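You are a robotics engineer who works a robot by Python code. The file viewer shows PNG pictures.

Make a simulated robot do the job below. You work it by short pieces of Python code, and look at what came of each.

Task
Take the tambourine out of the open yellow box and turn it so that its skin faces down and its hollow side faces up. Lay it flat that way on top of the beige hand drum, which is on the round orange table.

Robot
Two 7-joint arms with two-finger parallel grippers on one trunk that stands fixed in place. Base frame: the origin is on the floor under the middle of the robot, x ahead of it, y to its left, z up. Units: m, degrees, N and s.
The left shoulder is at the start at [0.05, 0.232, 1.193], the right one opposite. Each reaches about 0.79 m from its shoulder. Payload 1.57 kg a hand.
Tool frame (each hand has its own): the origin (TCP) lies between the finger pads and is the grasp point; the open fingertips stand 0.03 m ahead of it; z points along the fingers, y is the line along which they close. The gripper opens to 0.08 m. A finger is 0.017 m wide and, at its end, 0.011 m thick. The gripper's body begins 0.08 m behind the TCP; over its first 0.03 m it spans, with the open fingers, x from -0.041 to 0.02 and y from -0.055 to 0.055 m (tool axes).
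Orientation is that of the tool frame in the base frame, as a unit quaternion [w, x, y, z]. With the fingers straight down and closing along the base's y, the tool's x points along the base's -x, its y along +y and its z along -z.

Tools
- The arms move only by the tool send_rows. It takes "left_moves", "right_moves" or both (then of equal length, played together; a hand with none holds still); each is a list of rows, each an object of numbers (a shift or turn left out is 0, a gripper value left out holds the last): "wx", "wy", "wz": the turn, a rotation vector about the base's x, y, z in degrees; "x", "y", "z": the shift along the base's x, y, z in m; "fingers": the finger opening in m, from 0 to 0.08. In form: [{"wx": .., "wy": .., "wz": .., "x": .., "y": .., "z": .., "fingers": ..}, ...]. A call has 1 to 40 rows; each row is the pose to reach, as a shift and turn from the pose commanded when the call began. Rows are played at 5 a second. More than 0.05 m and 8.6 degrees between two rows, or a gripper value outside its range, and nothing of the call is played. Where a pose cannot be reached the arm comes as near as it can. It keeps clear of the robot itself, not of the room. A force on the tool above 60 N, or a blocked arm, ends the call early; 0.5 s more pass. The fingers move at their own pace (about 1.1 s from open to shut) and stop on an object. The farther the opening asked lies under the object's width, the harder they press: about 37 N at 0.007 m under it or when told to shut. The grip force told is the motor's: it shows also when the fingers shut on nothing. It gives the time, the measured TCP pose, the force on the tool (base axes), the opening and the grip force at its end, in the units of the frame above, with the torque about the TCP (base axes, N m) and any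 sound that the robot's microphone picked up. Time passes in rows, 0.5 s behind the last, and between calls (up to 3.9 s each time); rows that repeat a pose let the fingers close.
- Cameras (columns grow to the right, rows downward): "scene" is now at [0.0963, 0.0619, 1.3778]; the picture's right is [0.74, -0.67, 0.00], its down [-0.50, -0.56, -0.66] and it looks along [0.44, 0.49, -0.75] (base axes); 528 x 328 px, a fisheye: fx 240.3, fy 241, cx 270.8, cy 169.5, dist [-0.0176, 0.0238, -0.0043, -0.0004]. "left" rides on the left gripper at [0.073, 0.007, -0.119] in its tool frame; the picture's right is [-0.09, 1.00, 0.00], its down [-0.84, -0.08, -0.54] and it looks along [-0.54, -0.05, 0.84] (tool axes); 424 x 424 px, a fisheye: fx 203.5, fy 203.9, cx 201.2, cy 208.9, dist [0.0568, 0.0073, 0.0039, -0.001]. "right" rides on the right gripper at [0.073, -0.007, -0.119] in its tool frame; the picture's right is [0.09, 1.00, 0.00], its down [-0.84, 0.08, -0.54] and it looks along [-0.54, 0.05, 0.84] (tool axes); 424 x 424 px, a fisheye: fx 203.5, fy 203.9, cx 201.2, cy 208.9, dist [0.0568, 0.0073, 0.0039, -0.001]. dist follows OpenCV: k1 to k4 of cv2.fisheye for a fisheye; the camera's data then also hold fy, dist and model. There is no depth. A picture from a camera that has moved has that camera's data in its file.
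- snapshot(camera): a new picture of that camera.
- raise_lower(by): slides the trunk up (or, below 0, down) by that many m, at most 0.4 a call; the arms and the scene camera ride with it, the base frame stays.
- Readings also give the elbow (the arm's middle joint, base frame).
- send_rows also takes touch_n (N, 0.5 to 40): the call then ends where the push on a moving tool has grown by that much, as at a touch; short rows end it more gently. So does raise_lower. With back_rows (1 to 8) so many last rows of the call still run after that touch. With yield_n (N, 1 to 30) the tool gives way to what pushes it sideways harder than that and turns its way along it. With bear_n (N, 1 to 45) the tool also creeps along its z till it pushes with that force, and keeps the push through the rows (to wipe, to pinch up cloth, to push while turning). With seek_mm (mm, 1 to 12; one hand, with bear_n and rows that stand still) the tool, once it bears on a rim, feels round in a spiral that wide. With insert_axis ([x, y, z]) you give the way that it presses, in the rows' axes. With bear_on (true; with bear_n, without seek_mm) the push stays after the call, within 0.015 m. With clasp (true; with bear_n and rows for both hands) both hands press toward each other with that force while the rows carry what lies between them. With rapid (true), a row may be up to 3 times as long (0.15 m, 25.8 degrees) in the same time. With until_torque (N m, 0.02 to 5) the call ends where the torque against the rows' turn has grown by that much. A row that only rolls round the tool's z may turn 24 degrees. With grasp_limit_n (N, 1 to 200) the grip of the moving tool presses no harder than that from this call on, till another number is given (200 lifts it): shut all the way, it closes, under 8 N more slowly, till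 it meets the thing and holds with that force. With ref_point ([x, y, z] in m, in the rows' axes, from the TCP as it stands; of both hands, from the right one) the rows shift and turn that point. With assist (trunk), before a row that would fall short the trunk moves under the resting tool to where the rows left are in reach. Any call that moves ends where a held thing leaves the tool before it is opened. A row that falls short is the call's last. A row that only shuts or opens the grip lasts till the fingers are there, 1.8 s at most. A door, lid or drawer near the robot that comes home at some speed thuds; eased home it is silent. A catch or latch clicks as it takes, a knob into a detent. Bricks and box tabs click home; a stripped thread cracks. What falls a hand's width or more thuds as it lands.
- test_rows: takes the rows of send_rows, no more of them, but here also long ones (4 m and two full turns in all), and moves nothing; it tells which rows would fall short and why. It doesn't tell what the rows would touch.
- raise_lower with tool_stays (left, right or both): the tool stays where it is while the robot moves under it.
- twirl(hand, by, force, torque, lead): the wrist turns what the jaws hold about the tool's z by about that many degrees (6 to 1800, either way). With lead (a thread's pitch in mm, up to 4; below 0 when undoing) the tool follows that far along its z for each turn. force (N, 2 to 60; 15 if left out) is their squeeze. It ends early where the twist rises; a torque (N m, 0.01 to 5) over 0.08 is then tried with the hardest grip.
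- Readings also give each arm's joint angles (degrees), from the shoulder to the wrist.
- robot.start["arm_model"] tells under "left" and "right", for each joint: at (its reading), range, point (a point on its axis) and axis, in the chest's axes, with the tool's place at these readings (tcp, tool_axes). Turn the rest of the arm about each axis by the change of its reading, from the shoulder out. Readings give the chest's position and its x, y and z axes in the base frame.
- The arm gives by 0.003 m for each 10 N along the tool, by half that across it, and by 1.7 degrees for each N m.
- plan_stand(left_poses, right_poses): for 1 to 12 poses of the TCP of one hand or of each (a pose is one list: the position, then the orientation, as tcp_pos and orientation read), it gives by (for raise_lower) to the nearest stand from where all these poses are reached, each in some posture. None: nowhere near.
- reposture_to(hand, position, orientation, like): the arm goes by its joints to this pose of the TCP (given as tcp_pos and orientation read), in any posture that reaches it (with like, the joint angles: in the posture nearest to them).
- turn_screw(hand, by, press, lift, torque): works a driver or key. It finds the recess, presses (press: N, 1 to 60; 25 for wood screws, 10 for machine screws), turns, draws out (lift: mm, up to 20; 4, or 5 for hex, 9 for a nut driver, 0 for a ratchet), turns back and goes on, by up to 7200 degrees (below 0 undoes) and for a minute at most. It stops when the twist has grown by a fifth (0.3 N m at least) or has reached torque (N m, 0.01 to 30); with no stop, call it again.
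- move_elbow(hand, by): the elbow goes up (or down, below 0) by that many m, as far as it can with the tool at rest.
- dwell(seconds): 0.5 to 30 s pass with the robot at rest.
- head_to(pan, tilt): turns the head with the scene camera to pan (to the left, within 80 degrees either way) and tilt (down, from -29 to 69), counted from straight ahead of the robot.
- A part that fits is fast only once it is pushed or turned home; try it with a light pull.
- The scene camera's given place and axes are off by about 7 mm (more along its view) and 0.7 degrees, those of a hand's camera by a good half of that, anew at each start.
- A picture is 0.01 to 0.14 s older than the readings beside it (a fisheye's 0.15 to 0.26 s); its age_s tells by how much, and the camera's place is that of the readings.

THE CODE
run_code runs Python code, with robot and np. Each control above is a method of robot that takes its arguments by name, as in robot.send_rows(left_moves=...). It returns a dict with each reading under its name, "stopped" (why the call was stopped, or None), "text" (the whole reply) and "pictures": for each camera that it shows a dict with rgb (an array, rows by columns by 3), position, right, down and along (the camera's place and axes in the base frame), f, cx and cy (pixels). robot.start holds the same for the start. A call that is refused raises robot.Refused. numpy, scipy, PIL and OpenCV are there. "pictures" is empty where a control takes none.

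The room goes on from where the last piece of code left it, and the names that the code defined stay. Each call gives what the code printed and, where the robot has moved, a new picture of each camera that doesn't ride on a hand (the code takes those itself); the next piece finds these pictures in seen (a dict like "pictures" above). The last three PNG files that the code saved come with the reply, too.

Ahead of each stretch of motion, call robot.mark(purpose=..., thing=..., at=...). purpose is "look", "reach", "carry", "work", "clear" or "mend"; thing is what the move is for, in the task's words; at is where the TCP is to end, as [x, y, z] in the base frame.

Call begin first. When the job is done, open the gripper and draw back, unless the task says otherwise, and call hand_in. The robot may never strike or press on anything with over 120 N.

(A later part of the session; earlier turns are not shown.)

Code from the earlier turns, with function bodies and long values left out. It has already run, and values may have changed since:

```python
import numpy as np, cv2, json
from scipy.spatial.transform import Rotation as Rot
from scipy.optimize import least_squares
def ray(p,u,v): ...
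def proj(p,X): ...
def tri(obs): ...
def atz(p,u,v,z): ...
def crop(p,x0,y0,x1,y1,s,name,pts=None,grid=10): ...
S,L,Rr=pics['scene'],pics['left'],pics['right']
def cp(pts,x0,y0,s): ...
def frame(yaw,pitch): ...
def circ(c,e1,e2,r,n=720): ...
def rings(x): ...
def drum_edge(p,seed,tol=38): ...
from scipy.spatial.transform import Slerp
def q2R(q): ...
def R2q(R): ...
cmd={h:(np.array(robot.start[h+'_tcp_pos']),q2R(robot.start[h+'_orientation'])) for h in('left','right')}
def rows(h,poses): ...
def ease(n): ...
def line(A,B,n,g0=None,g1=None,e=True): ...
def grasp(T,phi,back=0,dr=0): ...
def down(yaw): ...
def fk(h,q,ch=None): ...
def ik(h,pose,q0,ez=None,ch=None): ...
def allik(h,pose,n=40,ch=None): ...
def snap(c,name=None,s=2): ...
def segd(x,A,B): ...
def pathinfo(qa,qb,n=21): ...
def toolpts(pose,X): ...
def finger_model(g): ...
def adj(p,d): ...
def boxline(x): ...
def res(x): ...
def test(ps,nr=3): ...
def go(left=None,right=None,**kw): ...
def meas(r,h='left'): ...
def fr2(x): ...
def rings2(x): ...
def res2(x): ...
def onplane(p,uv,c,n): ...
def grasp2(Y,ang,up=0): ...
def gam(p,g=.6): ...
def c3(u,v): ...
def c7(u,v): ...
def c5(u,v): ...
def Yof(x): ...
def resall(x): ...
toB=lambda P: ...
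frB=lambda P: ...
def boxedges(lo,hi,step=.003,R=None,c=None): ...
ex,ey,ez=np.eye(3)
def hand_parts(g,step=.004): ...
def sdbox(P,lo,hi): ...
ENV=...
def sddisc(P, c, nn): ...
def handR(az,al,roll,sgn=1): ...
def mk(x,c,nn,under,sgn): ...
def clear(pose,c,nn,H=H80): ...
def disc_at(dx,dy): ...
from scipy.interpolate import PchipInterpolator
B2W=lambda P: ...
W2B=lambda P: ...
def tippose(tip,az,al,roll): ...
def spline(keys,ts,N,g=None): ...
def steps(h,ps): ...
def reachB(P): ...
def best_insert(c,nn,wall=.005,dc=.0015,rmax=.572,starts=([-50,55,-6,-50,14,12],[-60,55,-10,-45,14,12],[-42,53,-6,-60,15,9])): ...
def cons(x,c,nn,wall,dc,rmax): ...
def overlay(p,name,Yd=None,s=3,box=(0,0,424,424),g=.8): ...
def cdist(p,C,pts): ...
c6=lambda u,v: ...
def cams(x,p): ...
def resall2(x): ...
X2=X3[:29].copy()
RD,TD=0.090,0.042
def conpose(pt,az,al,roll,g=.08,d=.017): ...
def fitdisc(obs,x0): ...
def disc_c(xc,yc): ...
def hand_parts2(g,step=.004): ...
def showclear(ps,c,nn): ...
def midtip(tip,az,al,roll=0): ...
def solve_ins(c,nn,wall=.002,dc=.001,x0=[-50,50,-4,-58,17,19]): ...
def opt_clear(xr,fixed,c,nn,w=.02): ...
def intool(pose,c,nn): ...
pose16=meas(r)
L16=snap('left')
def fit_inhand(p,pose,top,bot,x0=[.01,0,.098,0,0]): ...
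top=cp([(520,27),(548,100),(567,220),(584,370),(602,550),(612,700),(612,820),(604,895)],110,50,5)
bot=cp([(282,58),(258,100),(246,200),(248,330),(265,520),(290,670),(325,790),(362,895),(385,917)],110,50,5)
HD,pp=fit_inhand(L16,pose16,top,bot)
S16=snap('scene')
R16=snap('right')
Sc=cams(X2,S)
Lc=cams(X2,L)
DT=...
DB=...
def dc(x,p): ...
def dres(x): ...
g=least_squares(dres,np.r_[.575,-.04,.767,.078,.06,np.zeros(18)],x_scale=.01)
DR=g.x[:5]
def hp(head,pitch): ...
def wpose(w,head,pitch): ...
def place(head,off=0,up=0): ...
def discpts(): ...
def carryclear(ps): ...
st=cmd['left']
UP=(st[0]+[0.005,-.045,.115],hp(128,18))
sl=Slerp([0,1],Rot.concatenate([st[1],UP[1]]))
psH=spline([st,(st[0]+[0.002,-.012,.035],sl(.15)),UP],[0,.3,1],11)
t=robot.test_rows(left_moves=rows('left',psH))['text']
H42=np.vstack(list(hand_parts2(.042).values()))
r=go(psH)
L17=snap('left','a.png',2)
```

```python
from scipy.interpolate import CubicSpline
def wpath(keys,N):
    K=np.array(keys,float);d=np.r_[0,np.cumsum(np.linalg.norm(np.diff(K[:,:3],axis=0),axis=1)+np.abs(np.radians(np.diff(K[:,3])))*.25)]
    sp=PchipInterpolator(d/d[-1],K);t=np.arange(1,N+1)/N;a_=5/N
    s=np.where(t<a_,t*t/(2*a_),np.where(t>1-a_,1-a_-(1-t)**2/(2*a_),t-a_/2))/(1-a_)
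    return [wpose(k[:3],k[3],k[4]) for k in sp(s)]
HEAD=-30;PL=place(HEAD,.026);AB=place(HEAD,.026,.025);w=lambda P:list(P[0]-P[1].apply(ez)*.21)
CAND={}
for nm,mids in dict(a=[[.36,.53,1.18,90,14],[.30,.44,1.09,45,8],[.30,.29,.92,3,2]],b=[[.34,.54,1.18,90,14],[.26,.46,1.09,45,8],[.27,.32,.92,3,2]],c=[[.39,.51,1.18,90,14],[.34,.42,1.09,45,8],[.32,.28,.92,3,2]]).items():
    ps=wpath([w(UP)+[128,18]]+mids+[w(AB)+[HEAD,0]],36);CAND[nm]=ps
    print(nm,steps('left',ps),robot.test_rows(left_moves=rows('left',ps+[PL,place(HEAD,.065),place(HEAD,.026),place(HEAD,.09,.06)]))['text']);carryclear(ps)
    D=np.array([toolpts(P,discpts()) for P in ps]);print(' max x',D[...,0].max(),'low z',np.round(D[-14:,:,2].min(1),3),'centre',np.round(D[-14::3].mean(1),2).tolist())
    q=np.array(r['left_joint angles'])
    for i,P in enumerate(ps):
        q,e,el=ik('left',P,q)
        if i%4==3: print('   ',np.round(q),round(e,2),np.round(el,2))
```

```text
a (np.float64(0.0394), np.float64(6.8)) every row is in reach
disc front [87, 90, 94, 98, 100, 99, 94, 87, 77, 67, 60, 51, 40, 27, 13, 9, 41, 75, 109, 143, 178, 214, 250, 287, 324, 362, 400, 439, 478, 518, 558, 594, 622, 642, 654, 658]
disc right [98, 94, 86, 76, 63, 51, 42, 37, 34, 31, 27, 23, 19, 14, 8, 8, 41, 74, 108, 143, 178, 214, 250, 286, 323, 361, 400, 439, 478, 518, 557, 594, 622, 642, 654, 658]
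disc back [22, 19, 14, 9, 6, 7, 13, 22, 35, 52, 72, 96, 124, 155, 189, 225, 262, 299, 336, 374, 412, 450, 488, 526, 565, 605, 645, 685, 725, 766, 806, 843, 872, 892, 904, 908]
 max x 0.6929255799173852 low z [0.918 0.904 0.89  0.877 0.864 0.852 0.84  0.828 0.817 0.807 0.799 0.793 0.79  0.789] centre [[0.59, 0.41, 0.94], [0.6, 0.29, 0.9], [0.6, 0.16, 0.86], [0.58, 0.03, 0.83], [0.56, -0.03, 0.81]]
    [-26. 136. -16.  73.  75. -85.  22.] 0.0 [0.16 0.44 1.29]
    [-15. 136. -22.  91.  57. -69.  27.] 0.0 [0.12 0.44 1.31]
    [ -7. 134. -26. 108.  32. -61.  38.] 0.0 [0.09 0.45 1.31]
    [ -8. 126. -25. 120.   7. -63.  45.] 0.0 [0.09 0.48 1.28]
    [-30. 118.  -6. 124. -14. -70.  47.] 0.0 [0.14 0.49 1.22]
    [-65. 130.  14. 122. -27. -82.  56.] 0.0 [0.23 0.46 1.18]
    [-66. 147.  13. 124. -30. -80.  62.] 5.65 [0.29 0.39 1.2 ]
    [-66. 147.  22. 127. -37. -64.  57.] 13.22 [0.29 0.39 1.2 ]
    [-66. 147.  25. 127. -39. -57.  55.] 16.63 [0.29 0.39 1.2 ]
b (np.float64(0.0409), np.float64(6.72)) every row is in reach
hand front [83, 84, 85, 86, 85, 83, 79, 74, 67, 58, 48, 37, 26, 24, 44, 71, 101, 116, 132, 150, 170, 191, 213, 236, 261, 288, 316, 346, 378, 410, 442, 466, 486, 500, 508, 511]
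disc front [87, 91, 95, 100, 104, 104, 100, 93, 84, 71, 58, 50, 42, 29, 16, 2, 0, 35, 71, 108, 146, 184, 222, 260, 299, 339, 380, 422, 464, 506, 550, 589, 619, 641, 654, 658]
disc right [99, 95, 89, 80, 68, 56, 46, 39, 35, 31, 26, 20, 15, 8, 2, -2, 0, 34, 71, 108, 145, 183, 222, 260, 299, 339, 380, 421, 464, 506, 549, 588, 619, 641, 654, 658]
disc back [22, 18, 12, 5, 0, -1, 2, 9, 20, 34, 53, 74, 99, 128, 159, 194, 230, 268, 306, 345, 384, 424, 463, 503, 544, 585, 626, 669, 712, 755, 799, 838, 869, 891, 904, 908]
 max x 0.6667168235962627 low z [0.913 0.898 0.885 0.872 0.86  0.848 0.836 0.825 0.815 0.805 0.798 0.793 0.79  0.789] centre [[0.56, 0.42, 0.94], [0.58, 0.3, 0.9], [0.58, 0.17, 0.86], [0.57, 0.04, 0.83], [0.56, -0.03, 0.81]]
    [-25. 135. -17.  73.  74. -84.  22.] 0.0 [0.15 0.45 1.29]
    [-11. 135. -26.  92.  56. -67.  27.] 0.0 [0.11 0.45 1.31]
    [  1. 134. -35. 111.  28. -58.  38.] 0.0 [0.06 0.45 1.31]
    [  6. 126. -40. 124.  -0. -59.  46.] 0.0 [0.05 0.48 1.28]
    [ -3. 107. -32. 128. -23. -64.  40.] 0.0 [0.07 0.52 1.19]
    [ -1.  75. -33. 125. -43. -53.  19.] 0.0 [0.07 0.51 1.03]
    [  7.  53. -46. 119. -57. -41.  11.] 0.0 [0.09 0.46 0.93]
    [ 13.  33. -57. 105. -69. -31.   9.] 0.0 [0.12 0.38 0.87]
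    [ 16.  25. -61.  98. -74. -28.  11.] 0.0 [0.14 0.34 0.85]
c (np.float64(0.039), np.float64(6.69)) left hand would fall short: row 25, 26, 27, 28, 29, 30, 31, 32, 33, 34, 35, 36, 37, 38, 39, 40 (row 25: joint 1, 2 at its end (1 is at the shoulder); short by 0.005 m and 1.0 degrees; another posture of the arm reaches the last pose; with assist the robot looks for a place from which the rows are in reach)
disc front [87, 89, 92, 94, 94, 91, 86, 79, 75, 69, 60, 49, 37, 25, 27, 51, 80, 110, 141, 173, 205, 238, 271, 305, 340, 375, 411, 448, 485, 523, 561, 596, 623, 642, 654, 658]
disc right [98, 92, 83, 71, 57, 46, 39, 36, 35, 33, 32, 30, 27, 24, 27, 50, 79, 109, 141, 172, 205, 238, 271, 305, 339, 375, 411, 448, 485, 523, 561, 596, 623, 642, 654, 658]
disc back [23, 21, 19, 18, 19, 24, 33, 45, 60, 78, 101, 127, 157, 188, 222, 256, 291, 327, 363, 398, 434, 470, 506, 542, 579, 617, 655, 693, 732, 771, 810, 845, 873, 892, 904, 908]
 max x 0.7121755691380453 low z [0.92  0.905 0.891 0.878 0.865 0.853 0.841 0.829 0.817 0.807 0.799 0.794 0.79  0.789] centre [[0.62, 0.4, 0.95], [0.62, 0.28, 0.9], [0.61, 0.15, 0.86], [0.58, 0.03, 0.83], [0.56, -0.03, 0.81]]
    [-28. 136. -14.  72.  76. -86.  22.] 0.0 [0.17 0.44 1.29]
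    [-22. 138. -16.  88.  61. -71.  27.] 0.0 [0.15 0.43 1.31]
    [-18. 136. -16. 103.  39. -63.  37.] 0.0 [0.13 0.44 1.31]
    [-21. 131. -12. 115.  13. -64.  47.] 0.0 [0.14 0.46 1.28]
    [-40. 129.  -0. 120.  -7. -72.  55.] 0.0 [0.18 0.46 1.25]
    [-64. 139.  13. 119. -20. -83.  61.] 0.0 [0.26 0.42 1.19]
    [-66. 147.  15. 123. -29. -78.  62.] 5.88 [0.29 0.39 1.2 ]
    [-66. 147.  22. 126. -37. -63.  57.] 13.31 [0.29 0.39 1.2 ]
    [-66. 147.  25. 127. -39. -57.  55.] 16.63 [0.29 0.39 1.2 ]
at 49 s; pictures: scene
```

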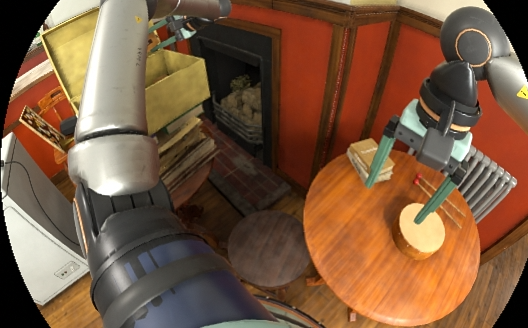

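```python
psI=wpath([w(UP)+[128,18],[.35,.50,1.195,92,12],[.25,.45,1.12,45,5],[.255,.335,.94,3,0],w(AB)+[HEAD,0]],38)
t=robot.test_rows(left_moves=rows('left',psI+[PL,place(HEAD,.07)]))['text'];print(steps('left',psI),t);carryclear(psI);assert t.startswith('every')
assert min(sdbox(toB(toolpts(P,np.vstack([H42,discpts()]))),*ENV[k]).min() for P in psI for k in('front','right'))>.035
q=np.array(r['left_joint angles'])
for P in psI: q,e,el=ik('left',P,q);assert e<.01
robot.mark(purpose='carry',thing='tambourine',at=[float(v_) for v_ in PL[0]])
r=go(psI);pose18=meas(r);print(pose18[0]-AB[0],(pose18[1]*AB[1].inv()).as_rotvec(degrees=True))
L18=snap('left');R18=snap('right');S18=snap('scene')
def drumpts(): return np.vstack([circ(DR[:3],ex,ey,DR[3],180),circ(DR[:3]-ez*DR[4],ex,ey,DR[3],180)])
crop(L18,60,20,300,300,4,'a.png',pts=[(q_,(0,0,255)) for q_ in pp]+[(proj(cams(X2,L18),drumpts()),(0,255,0))]);crop(R18,0,0,424,424,2,'b.png',grid=0)
```

```text
(np.float64(0.0398), np.float64(6.23)) every row is in reach
disc front [87, 89, 91, 94, 97, 99, 101, 100, 99, 95, 92, 88, 83, 74, 64, 53, 42, 28, 39, 70, 104, 139, 173, 208, 243, 278, 314, 352, 390, 430, 471, 512, 553, 591, 620, 641, 654, 658]
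disc right [99, 97, 92, 87, 80, 73, 69, 67, 67, 67, 67, 64, 61, 57, 51, 45, 38, 28, 38, 69, 104, 138, 173, 208, 243, 278, 314, 352, 390, 430, 470, 512, 553, 591, 620, 641, 654, 658]
disc back [23, 23, 23, 24, 26, 30, 36, 43, 51, 61, 73, 87, 105, 125, 149, 176, 206, 239, 273, 308, 343, 379, 415, 451, 487, 524, 561, 599, 638, 678, 719, 761, 803, 841, 870, 891, 904, 908]
Traceback (most recent call last):
  File "code68", line 4, in <module>
    assert min(sdbox(toB(toolpts(P,np.vstack([H42,discpts()]))),*ENV[k]).min() for P in psI for k in('front','right'))>.035
           ^^^^^^^^^^^^^^^^^^^^^^^^^^^^^^^^^^^^^^^^^^^^^^^^^^^^^^^^^^^^^^^^^^^^^^^^^^^^^^^^^^^^^^^^^^^^^^^^^^^^^^^^^^^^^^^^
AssertionError
at 49 s; pictures: scene
```

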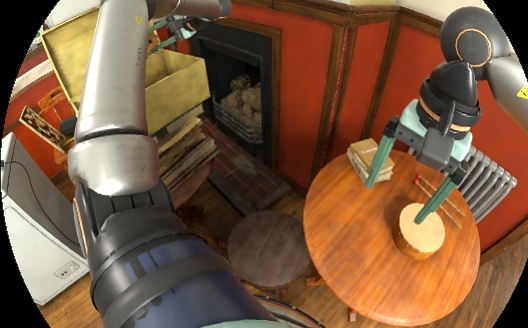

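```python
psI=wpath([w(UP)+[128,18],[.35,.50,1.195,92,12],[.25,.445,1.125,43,3],[.255,.335,.94,3,0],w(AB)+[HEAD,0]],38)
t=robot.test_rows(left_moves=rows('left',psI+[PL,place(HEAD,.07)]))['text'];print(steps('left',psI),t);assert t.startswith('every')
m=min(sdbox(toB(toolpts(P,np.vstack([H42,discpts()]))),*ENV[k]).min() for P in psI for k in('front','right'));print(m);assert m>.03
q=np.array(r['left_joint angles'])
for P in psI: q,e,el=ik('left',P,q);assert e<.01
robot.mark(purpose='carry',thing='tambourine',at=[float(v_) for v_ in PL[0]])
r=go(psI);pose18=meas(r);print(pose18[0]-AB[0],(pose18[1]*AB[1].inv()).as_rotvec(degrees=True))
L18=snap('left');R18=snap('right');S18=snap('scene')
def drumpts(): return np.vstack([circ(DR[:3],ex,ey,DR[3],180),circ(DR[:3]-ez*DR[4],ex,ey,DR[3],180)])
crop(L18,60,20,300,300,4,'a.png',pts=[(q_,(0,0,255)) for q_ in pp]+[(proj(cams(X2,L18),drumpts()),(0,255,0))]);crop(R18,0,0,424,424,2,'b.png',grid=0)
```

```text
(np.float64(0.04), np.float64(6.46)) every row is in reach
0.04569333417896096
time_s: 57.4
left_tcp_pos: [0.4777, 0.0003, 0.807]
left_orientation: [0.61, 0.613, 0.355, 0.353]
left_ft_force: [-0.3, 0.3, -1.7]
left_wrist_torque: [0.1, 0.19, 0.04]
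left_finger_gap: 0.0412
left_grip_force: 35.7
left_joint angles: [18.9, 25.8, -64.2, 97.8, -72.0, -30.9, 12.0]
left_elbow: [0.1464, 0.3453, 0.8589]
right_tcp_pos: [0.3422, 0.0604, 1.063]
right_orientation: [-0.001, 0.0, 1.0, 0.001]
right_ft_force: [-0.4, 0.4, -0.2]
right_wrist_torque: [0.03, -0.01, -0.02]
right_finger_gap: 0.0799
right_grip_force: 0.1
right_joint angles: [108.8, 1.1, -79.1, 88.5, -71.2, 101.1, -89.0]
right_elbow: [0.327, -0.2171, 1.213]
left joints allow a turn about the tool's z of: [220.0, -300.0]
trunk travel left (down, up): [-0.282, 0.161]
chest position: [0.0001, 0.0014, 1.1141]
chest axes: [[1.0, 0.0, -0.0002], [0.0, 1.0, 0.0], [0.0002, 0.0, 1.0]]
head pan, tilt: [47.7, 48.6]
[ 0.0021 -0.001  -0.0019] [0.1296 0.2621 0.1335]
at 57 s; pictures: scene, a.png, b.png
```

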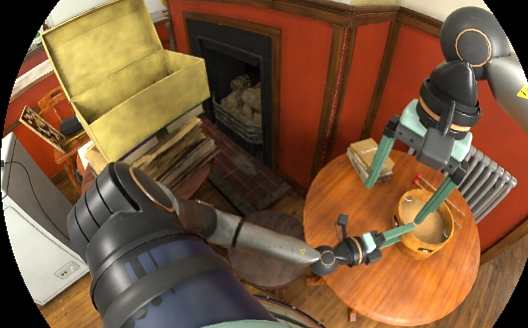

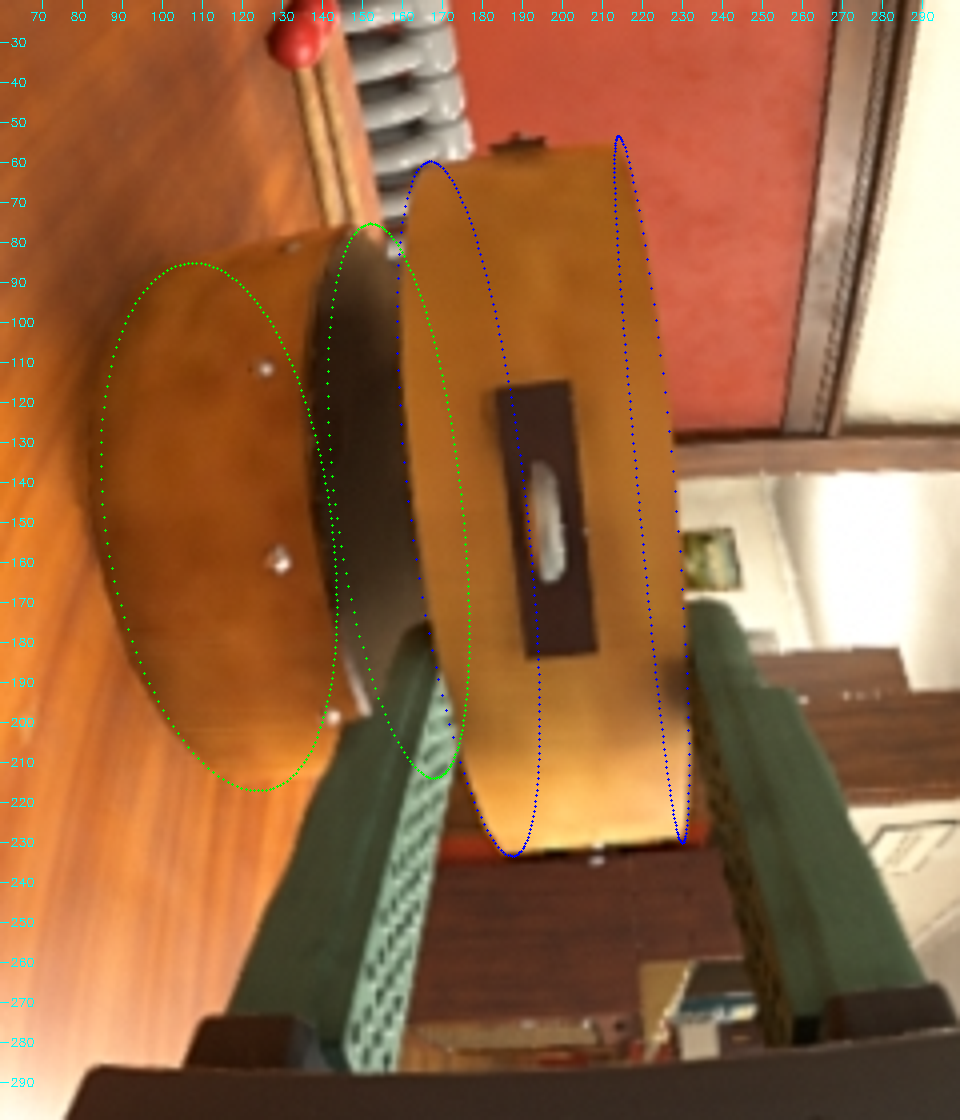

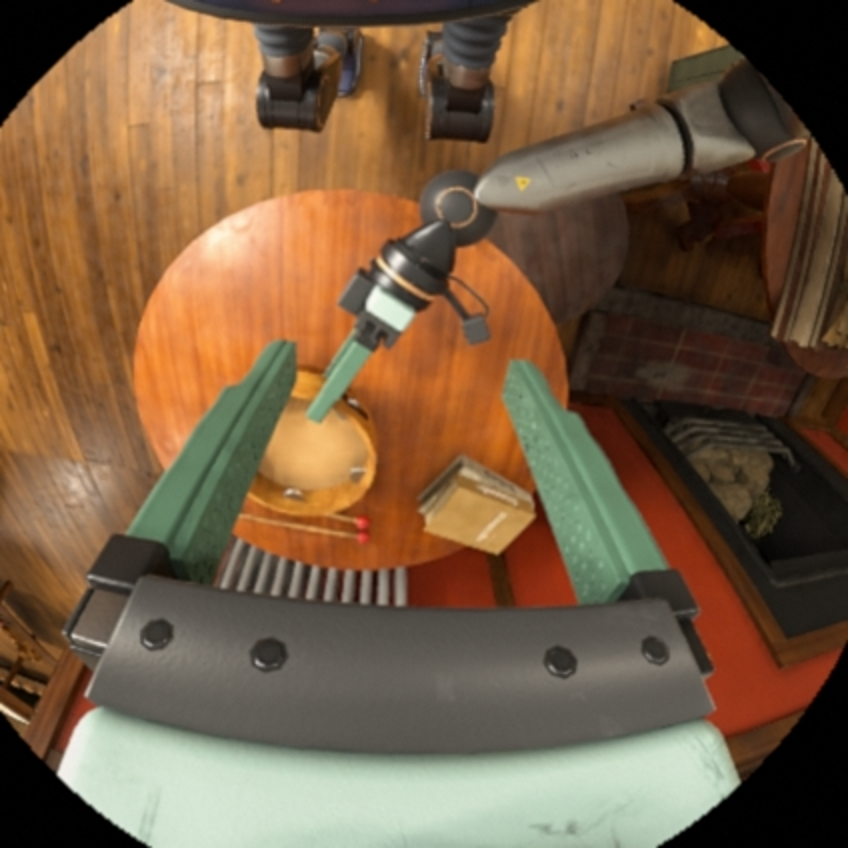

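```python
crop(gam(L18,.55),70,65,200,235,7,'a.png')
DT2=DT+[(L18,cp([(345,232),(320,282),(306,370),(308,470),(320,560),(340,650),(358,708),(378,238)],60,20,4))]
DB2=DB+[(L18,cp([(92,400),(90,500),(112,620),(160,730),(215,781)],60,20,4))]
def dc(x,p): return adj(p,X2[8:14]+x[5:11]) if p['rgb'].shape[1]==528 else (adj(p,X2[14:20]+x[11:17]) if p is L else adj(p,X2[14:20]+x[23:29]) if p is L18 else adj(p,x[17:23]))
def dres(x): return np.concatenate([cdist(dc(x,p),circ(x[:3],ex,ey,x[3]),q_)/.5 for p,q_ in DT2]+[cdist(dc(x,p),circ(x[:3]-ez*x[4],ex,ey,x[3]),q_)/.8 for p,q_ in DB2]+[x[5:11]/([.003]*3+[.003]*3),x[11:17]/([.0012]*3+[.003]*3),x[17:23]/([.004]*3+[.007]*3),x[23:29]/([.001]*3+[.003]*3)])
g=least_squares(dres,np.r_[g.x[:23],np.zeros(6)],x_scale=.01);DR=g.x[:5];GX=g.x;print('drum',DR,np.sqrt(np.diag(np.linalg.inv(g.jac.T@g.jac)))[:5],np.std(g.fun))
print('drum in tool',pose18[1].inv().apply(DR[:3]-pose18[0]))
crop(gam(L18,.55),70,65,200,235,7,'a.png',pts=[(proj(dc(GX,L18),drumpts()),(0,255,0))])
```

```text
drum [ 0.5847 -0.0507  0.7578  0.0818  0.0533] [0.002  0.0017 0.0014 0.0005 0.0008] 0.5630492161202791
drum in tool [ 0.0091 -0.0485  0.1185]
at 57 s; pictures: a.png
```

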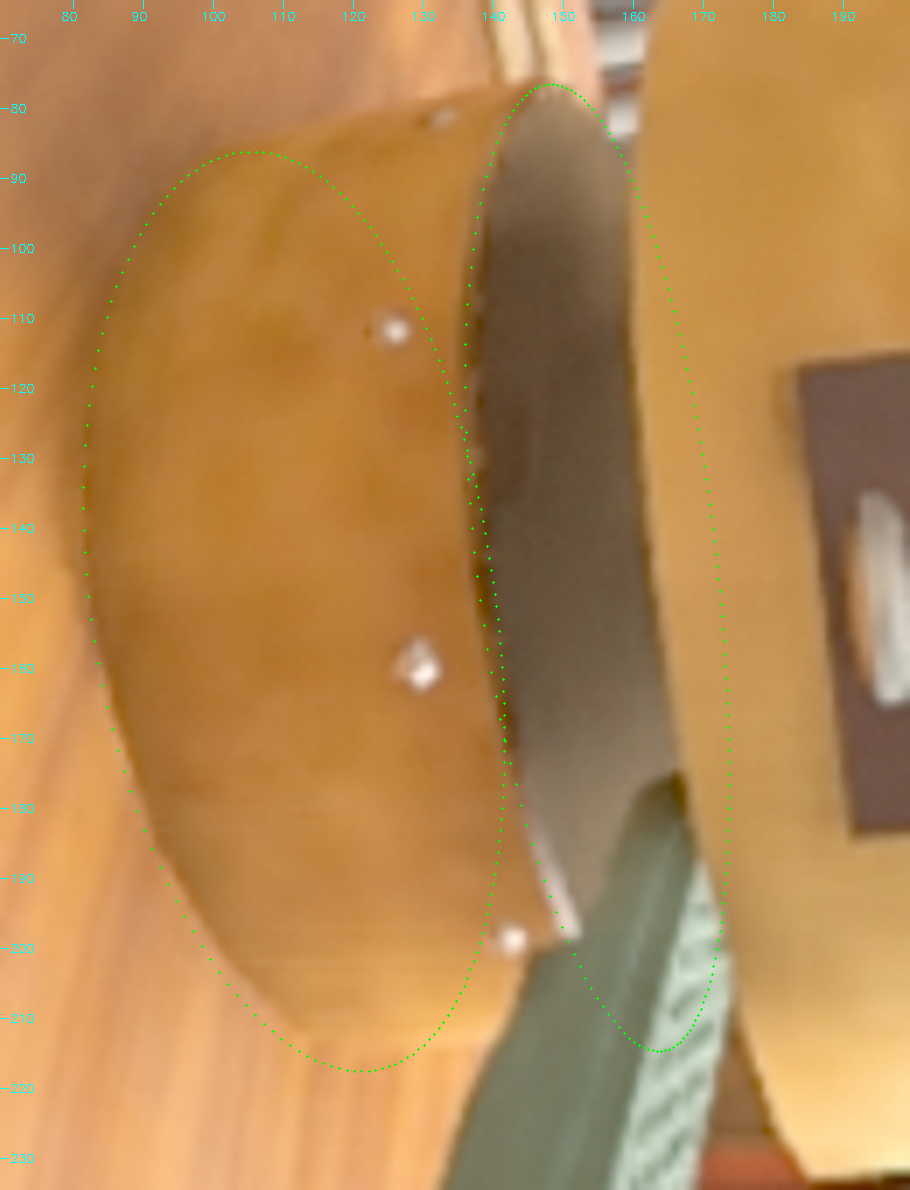

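```python
cmd['left']=(pose18[0],AB[1]);st=cmd['left'];zt_=st[1].apply(ez);xt_=st[1].apply(ex)
P=(st[0]-ez*.031-zt_*.001,st[1])
ps=[(st[0]-ez*d-zt_*.001,st[1]) for d in(.005,.010,.015,.019,.022,.0245,.0265,.028,.0295,.031)]
robot.mark(purpose='carry',thing='tambourine',at=[float(v_) for v_ in P[0]+ez*.003])
r=go(ps,touch_n=2);pose19=meas(r);print(pose19[0]-pose18[0])
L19=snap('left');crop(gam(L19,.6),70,40,290,270,5,'a.png')
```

```text
time_s: 60.3
left_tcp_pos: [0.4759, 0.0008, 0.7772]
left_orientation: [0.61, 0.613, 0.352, 0.357]
left_ft_force: [-0.1, -0.2, -0.4]
left_wrist_torque: [0.14, -0.01, 0.01]
left_finger_gap: 0.0412
left_grip_force: 36.4
left_joint angles: [18.0, 24.2, -65.3, 91.4, -83.3, -31.2, 22.8]
left_elbow: [0.1417, 0.3346, 0.8538]
right_tcp_pos: [0.3421, 0.0604, 1.063]
right_orientation: [-0.001, 0.0, 1.0, 0.001]
right_ft_force: [-0.6, -0.4, 0.1]
right_wrist_torque: [-0.02, 0.0, 0.03]
right_finger_gap: 0.0799
right_grip_force: 0.0
right_joint angles: [108.7, 1.1, -79.1, 88.5, -71.2, 101.1, -89.0]
right_elbow: [0.327, -0.2171, 1.213]
left joints allow a turn about the tool's z of: [200.0, -150.0]
trunk travel left (down, up): [-0.282, 0.161]
chest position: [-0.0001, 0.0014, 1.1141]
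chest axes: [[1.0, 0.0, 0.0], [0.0, 1.0, 0.0], [0.0, 0.0, 1.0]]
head pan, tilt: [47.7, 48.6]
stopped in row 10 (left hand): the force on the tool changed by as much as was asked; the commanded pose now lies on the row's line, as far along as the tool got
[-0.0018  0.0005 -0.0298]
at 60 s; pictures: scene, a.png
```

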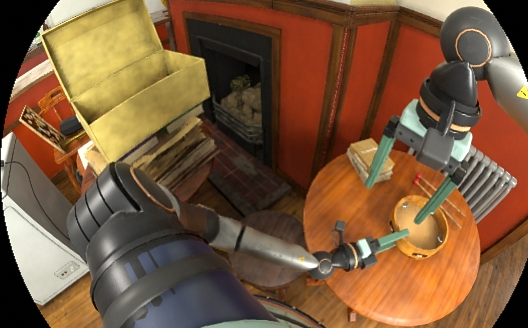

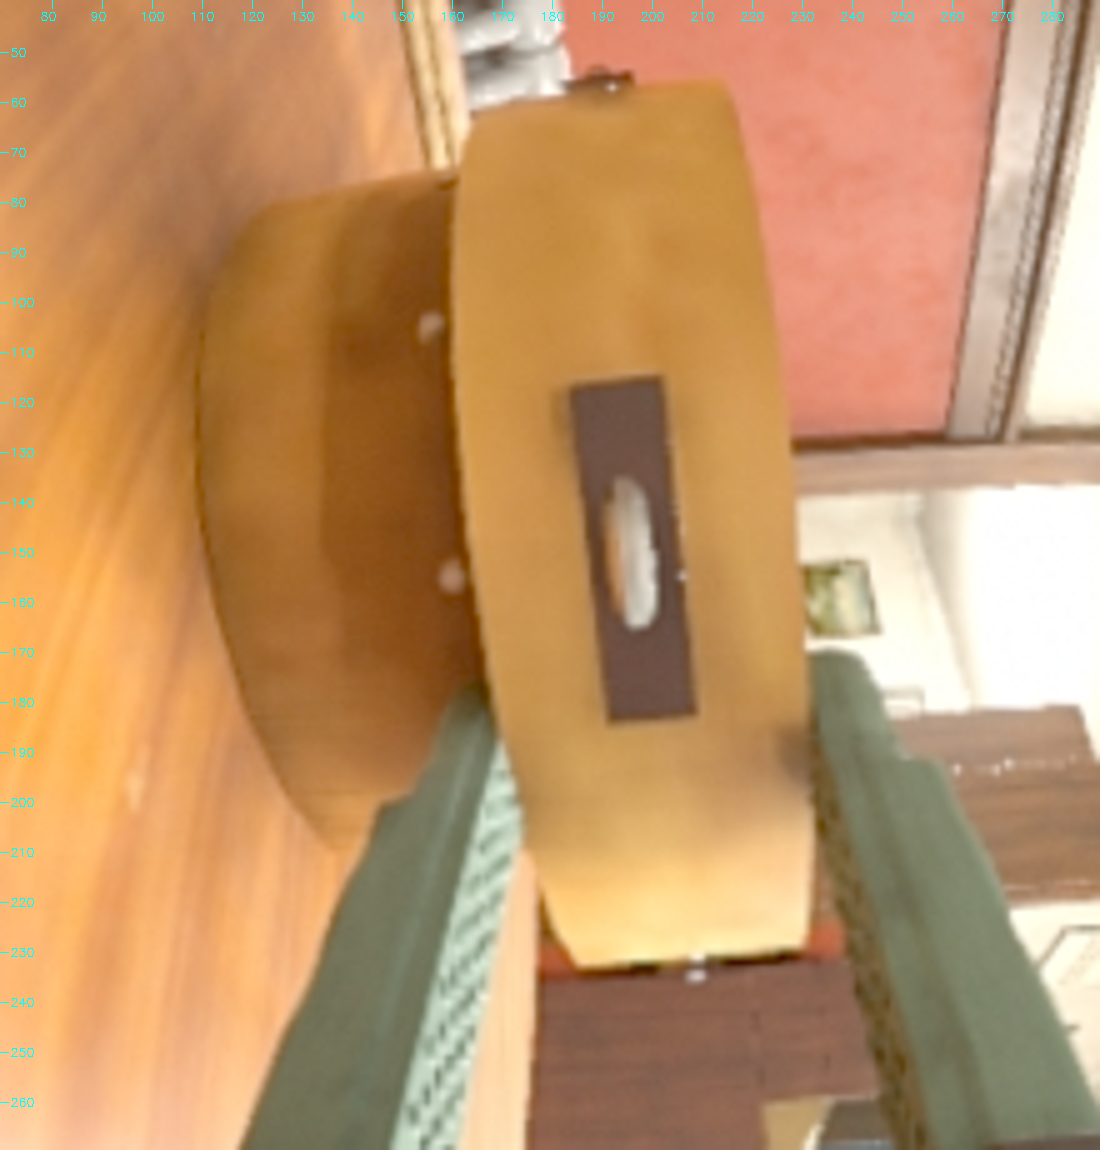

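```python
cmd['left']=(pose19[0],AB[1]);st=cmd['left'];dt=st[1].inv().apply(DR[:3]-st[0]);print('drum in tool',dt)
def tp(x,z,g_): return (st[0]+xt_*x+zt_*z+ez*.0005,st[1],g_)
robot.mark(purpose='clear',thing='tambourine',at=[float(v_) for v_ in tp(.0104,-.044,0)[0]])
r=go([tp(0,0,.056),tp(0,0,.056),tp(0,-.002,.056),tp(.002,-.012,.056),tp(.005,-.026,.056),tp(.008,-.039,.056),tp(.0104,-.044,.056)])
L20=snap('left');crop(gam(L20,.6),70,40,290,270,4,'a.png')
zend=dt[2]-.094-.03
robot.mark(purpose='work',thing='tambourine',at=[float(v_) for v_ in tp(.0104,zend,0)[0]])
r=go([tp(.0104,z,.014) for z in(-.0435,-.042,-.040,-.037,-.033,-.028,-.023,-.018,-.013,-.009,zend-.002,zend)],touch_n=5);pose21=meas(r)
L21=snap('left');R21=snap('right');S21=snap('scene')
def tpts(c): return np.vstack([circ(c+ez*h,ex,ey,.09,180) for h in(0,.042)])
crop(gam(L21,.6),70,40,290,270,4,'b.png',pts=[(proj(cams(X2,L21),tpts(DR[:3])),(0,0,255)),(proj(cams(X2,L21),drumpts()),(0,255,0))])
crop(R21,110,160,210,270,8,'c.png',pts=[(proj(dc(GX,R21),tpts(DR[:3])),(0,0,255))])
```

```text
drum in tool [ 0.0098 -0.0194  0.12  ]
time_s: 62.4
left_tcp_pos: [0.4424, 0.0316, 0.7783]
left_orientation: [0.613, 0.614, 0.354, 0.35]
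left_ft_force: [0.0, 0.6, 0.6]
left_wrist_torque: [0.0, 0.05, 0.04]
left_finger_gap: 0.0566
left_grip_force: 0.1
left_joint angles: [13.6, 31.7, -65.3, 99.1, -85.2, -32.6, 24.9]
left_elbow: [0.1193, 0.3718, 0.8609]
right_tcp_pos: [0.3421, 0.0604, 1.063]
right_orientation: [-0.001, 0.0, 1.0, 0.001]
right_ft_force: [-0.3, 0.0, 0.3]
right_wrist_torque: [-0.03, 0.03, 0.01]
right_finger_gap: 0.0799
right_grip_force: 0.0
right_joint angles: [108.7, 1.1, -79.1, 88.5, -71.2, 101.1, -89.0]
right_elbow: [0.327, -0.2171, 1.213]
left joints allow a turn about the tool's z of: [200.0, -140.0]
trunk travel left (down, up): [-0.282, 0.161]
chest position: [-0.0001, 0.0014, 1.1141]
chest axes: [[1.0, 0.0, 0.0], [0.0, 1.0, 0.0], [0.0, 0.0, 1.0]]
head pan, tilt: [47.7, 48.6]
time_s: 65.7
left_tcp_pos: [0.4772, 0.0137, 0.7793]
left_orientation: [0.613, 0.614, 0.354, 0.35]
left_ft_force: [-0.9, 0.2, -0.3]
left_wrist_torque: [-0.01, -0.04, 0.01]
left_finger_gap: 0.0136
left_grip_force: 0.1
left_joint angles: [17.9, 26.2, -64.4, 92.4, -83.7, -29.8, 24.7]
left_elbow: [0.1438, 0.3474, 0.8546]
right_tcp_pos: [0.342, 0.0604, 1.063]
right_orientation: [-0.001, 0.0, 1.0, 0.001]
right_ft_force: [-0.3, -0.6, -0.1]
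right_wrist_torque: [0.0, 0.0, -0.01]
right_finger_gap: 0.0799
right_grip_force: 0.1
right_joint angles: [108.7, 1.1, -79.1, 88.5, -71.2, 101.1, -89.0]
right_elbow: [0.327, -0.2171, 1.213]
left joints allow a turn about the tool's z of: [200.0, -150.0]
trunk travel left (down, up): [-0.282, 0.161]
chest position: [-0.0002, 0.0014, 1.1141]
chest axes: [[1.0, 0.0, 0.0001], [0.0, 1.0, 0.0], [-0.0001, 0.0, 1.0]]
head pan, tilt: [47.7, 48.6]
at 66 s; pictures: scene, a.png, b.png, c.png
```

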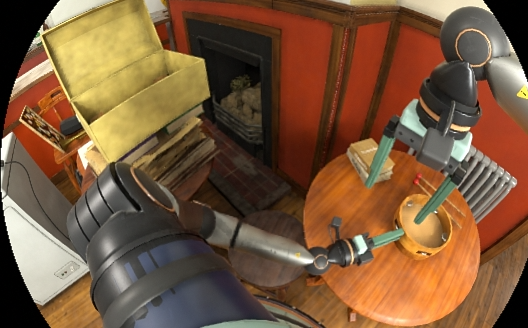

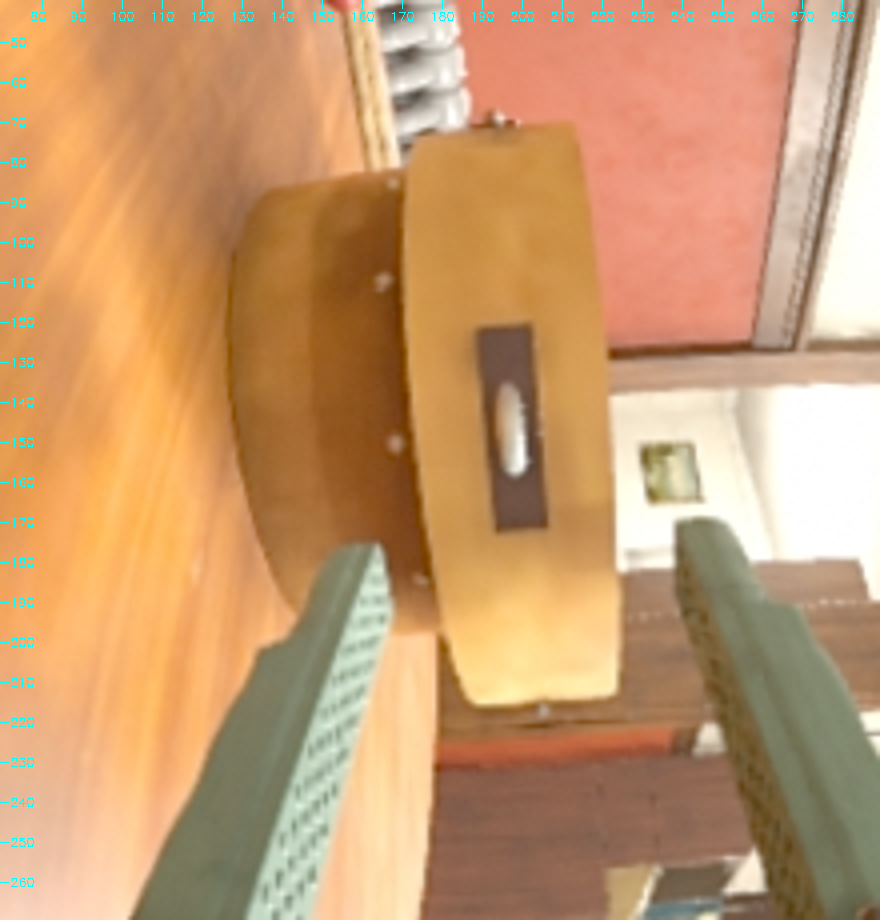

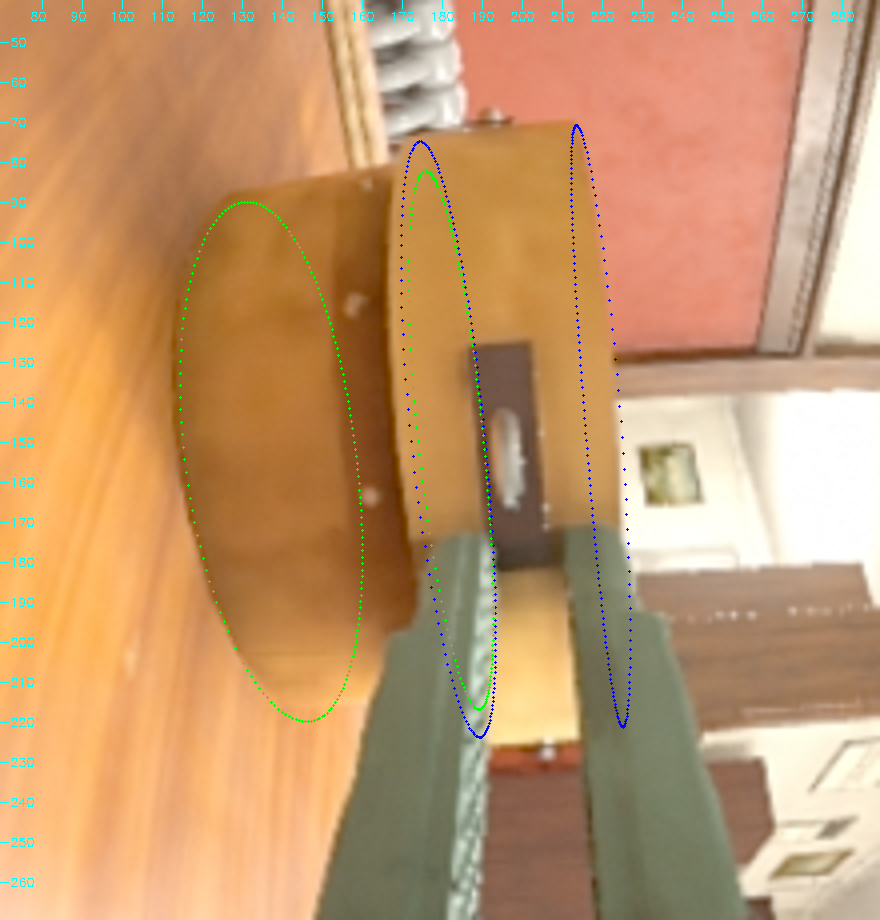

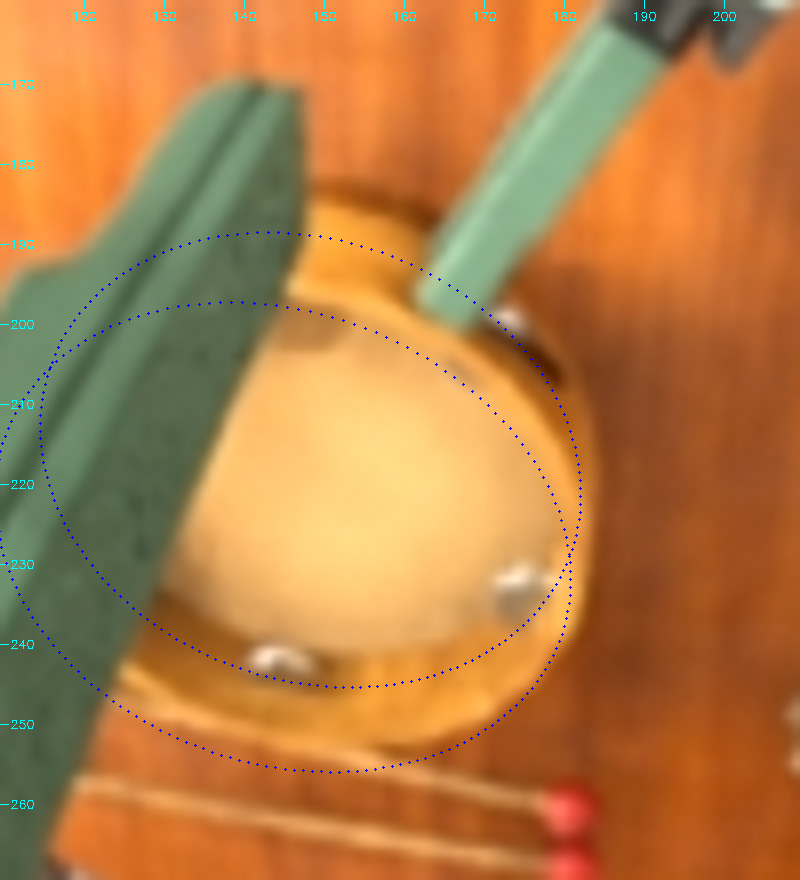

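```python
st=cmd['left'];END=(st[0]-zt_*.085+np.array([0,.04,.055]),hp(-25,0))
ps=spline([st,(st[0]-zt_*.03+ez*.006,st[1]),END],[0,.3,1],8);ps=[(p,R,.014 if i<2 else .08) for i,(p,R,_) in enumerate(ps)]
t=robot.test_rows(left_moves=rows('left',ps))['text'];print(t);assert t.startswith('every')
robot.mark(purpose='clear',thing='tambourine',at=[float(v_) for v_ in END[0]])
r=go(ps)
L22=snap('left','a.png',2);S22=snap('scene');Sc=cams(X2,S22)
crop(S22,0,0,528,328,3,'b.png',pts=[(proj(Sc,frB(boxedges([0,0,.892],[.385,.25,1.03],.01))),(255,0,0))],grid=0)
crop(S22,375,180,470,275,9,'c.png',pts=[(proj(dc(GX,S22),tpts(DR[:3])),(0,0,255)),(proj(dc(GX,S22),drumpts()[180:]),(0,255,0))])
```

```text
every row is in reach
time_s: 67.7
left_tcp_pos: [0.4028, 0.0956, 0.8348]
left_orientation: [0.596, 0.599, 0.38, 0.377]
left_ft_force: [-0.1, 0.9, 0.1]
left_wrist_torque: [-0.02, 0.04, 0.01]
left_finger_gap: 0.08
left_grip_force: 0.0
left_joint angles: [5.7, 45.6, -61.0, 119.5, -74.7, -39.1, 14.0]
left_elbow: [0.0813, 0.4304, 0.8969]
right_tcp_pos: [0.342, 0.0604, 1.063]
right_orientation: [-0.001, 0.0, 1.0, 0.001]
right_ft_force: [0.0, -0.2, -0.6]
right_wrist_torque: [-0.02, 0.0, 0.01]
right_finger_gap: 0.0799
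right_grip_force: 0.0
right_joint angles: [108.7, 1.1, -79.1, 88.5, -71.2, 101.1, -89.0]
right_elbow: [0.327, -0.2171, 1.213]
left joints allow a turn about the tool's z of: [190.0, -340.0]
trunk travel left (down, up): [-0.282, 0.161]
chest position: [-0.0002, 0.0014, 1.1143]
chest axes: [[1.0, 0.0, 0.0001], [0.0, 1.0, 0.0], [-0.0001, 0.0, 1.0]]
head pan, tilt: [47.7, 48.6]
at 68 s; pictures: scene, a.png, b.png, c.png
```

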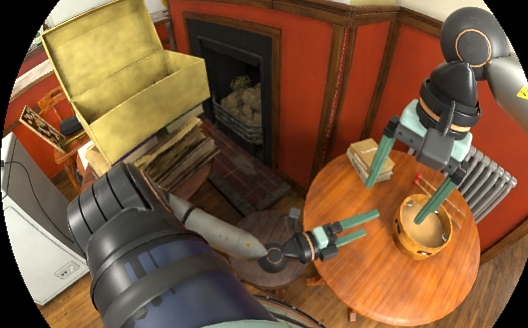

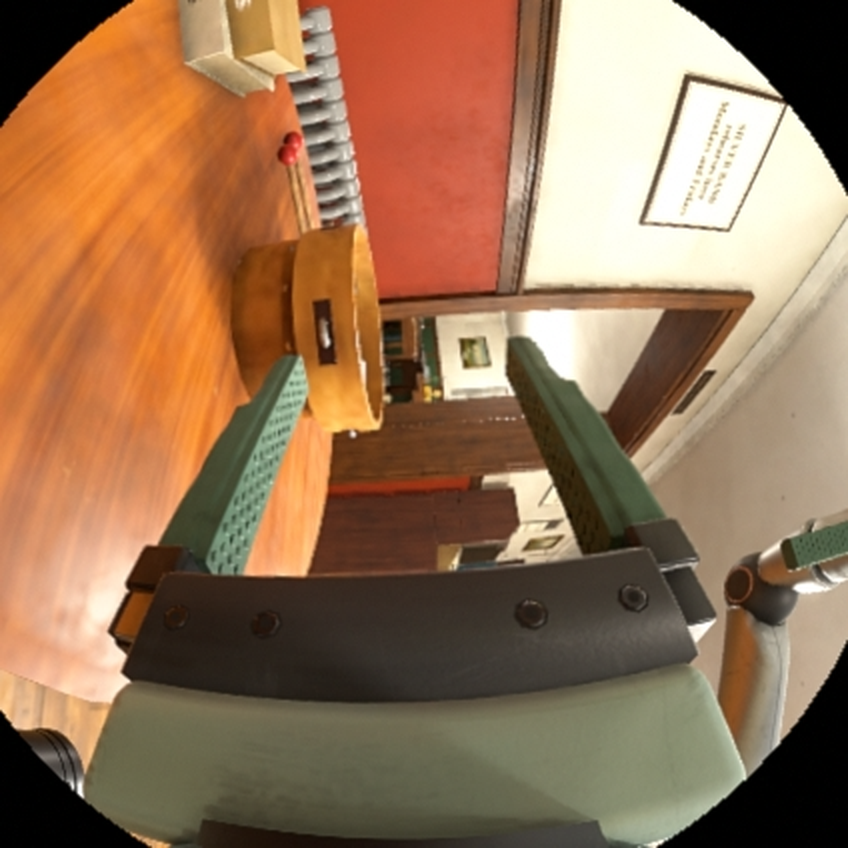

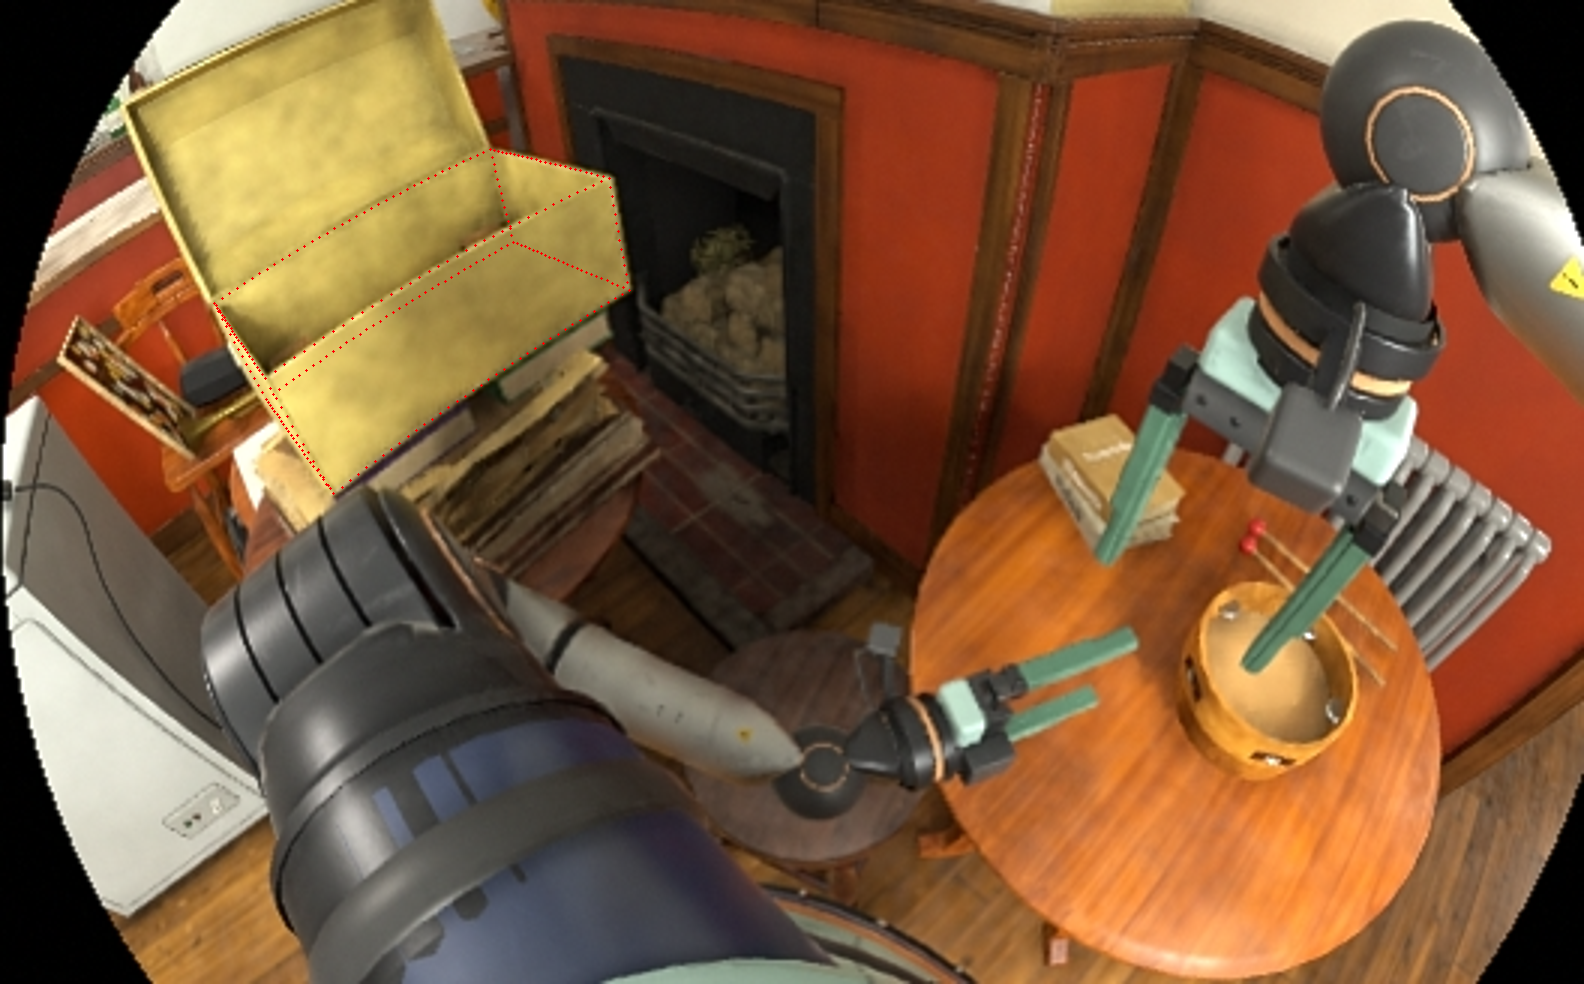

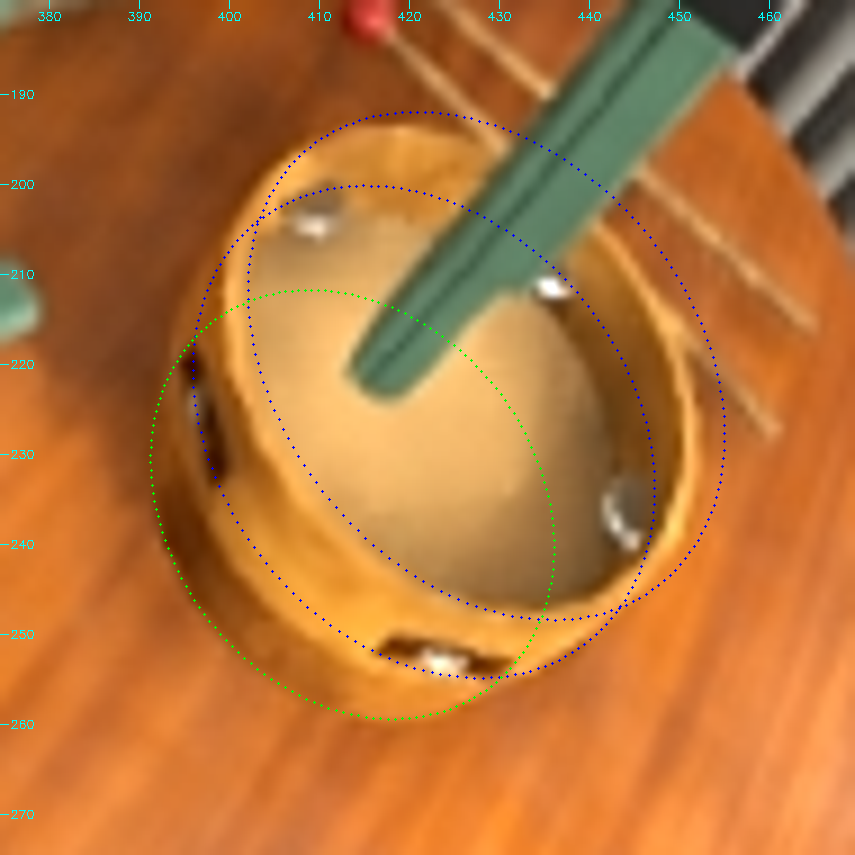

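Request:
hand_in()

```text
Handed in.
```

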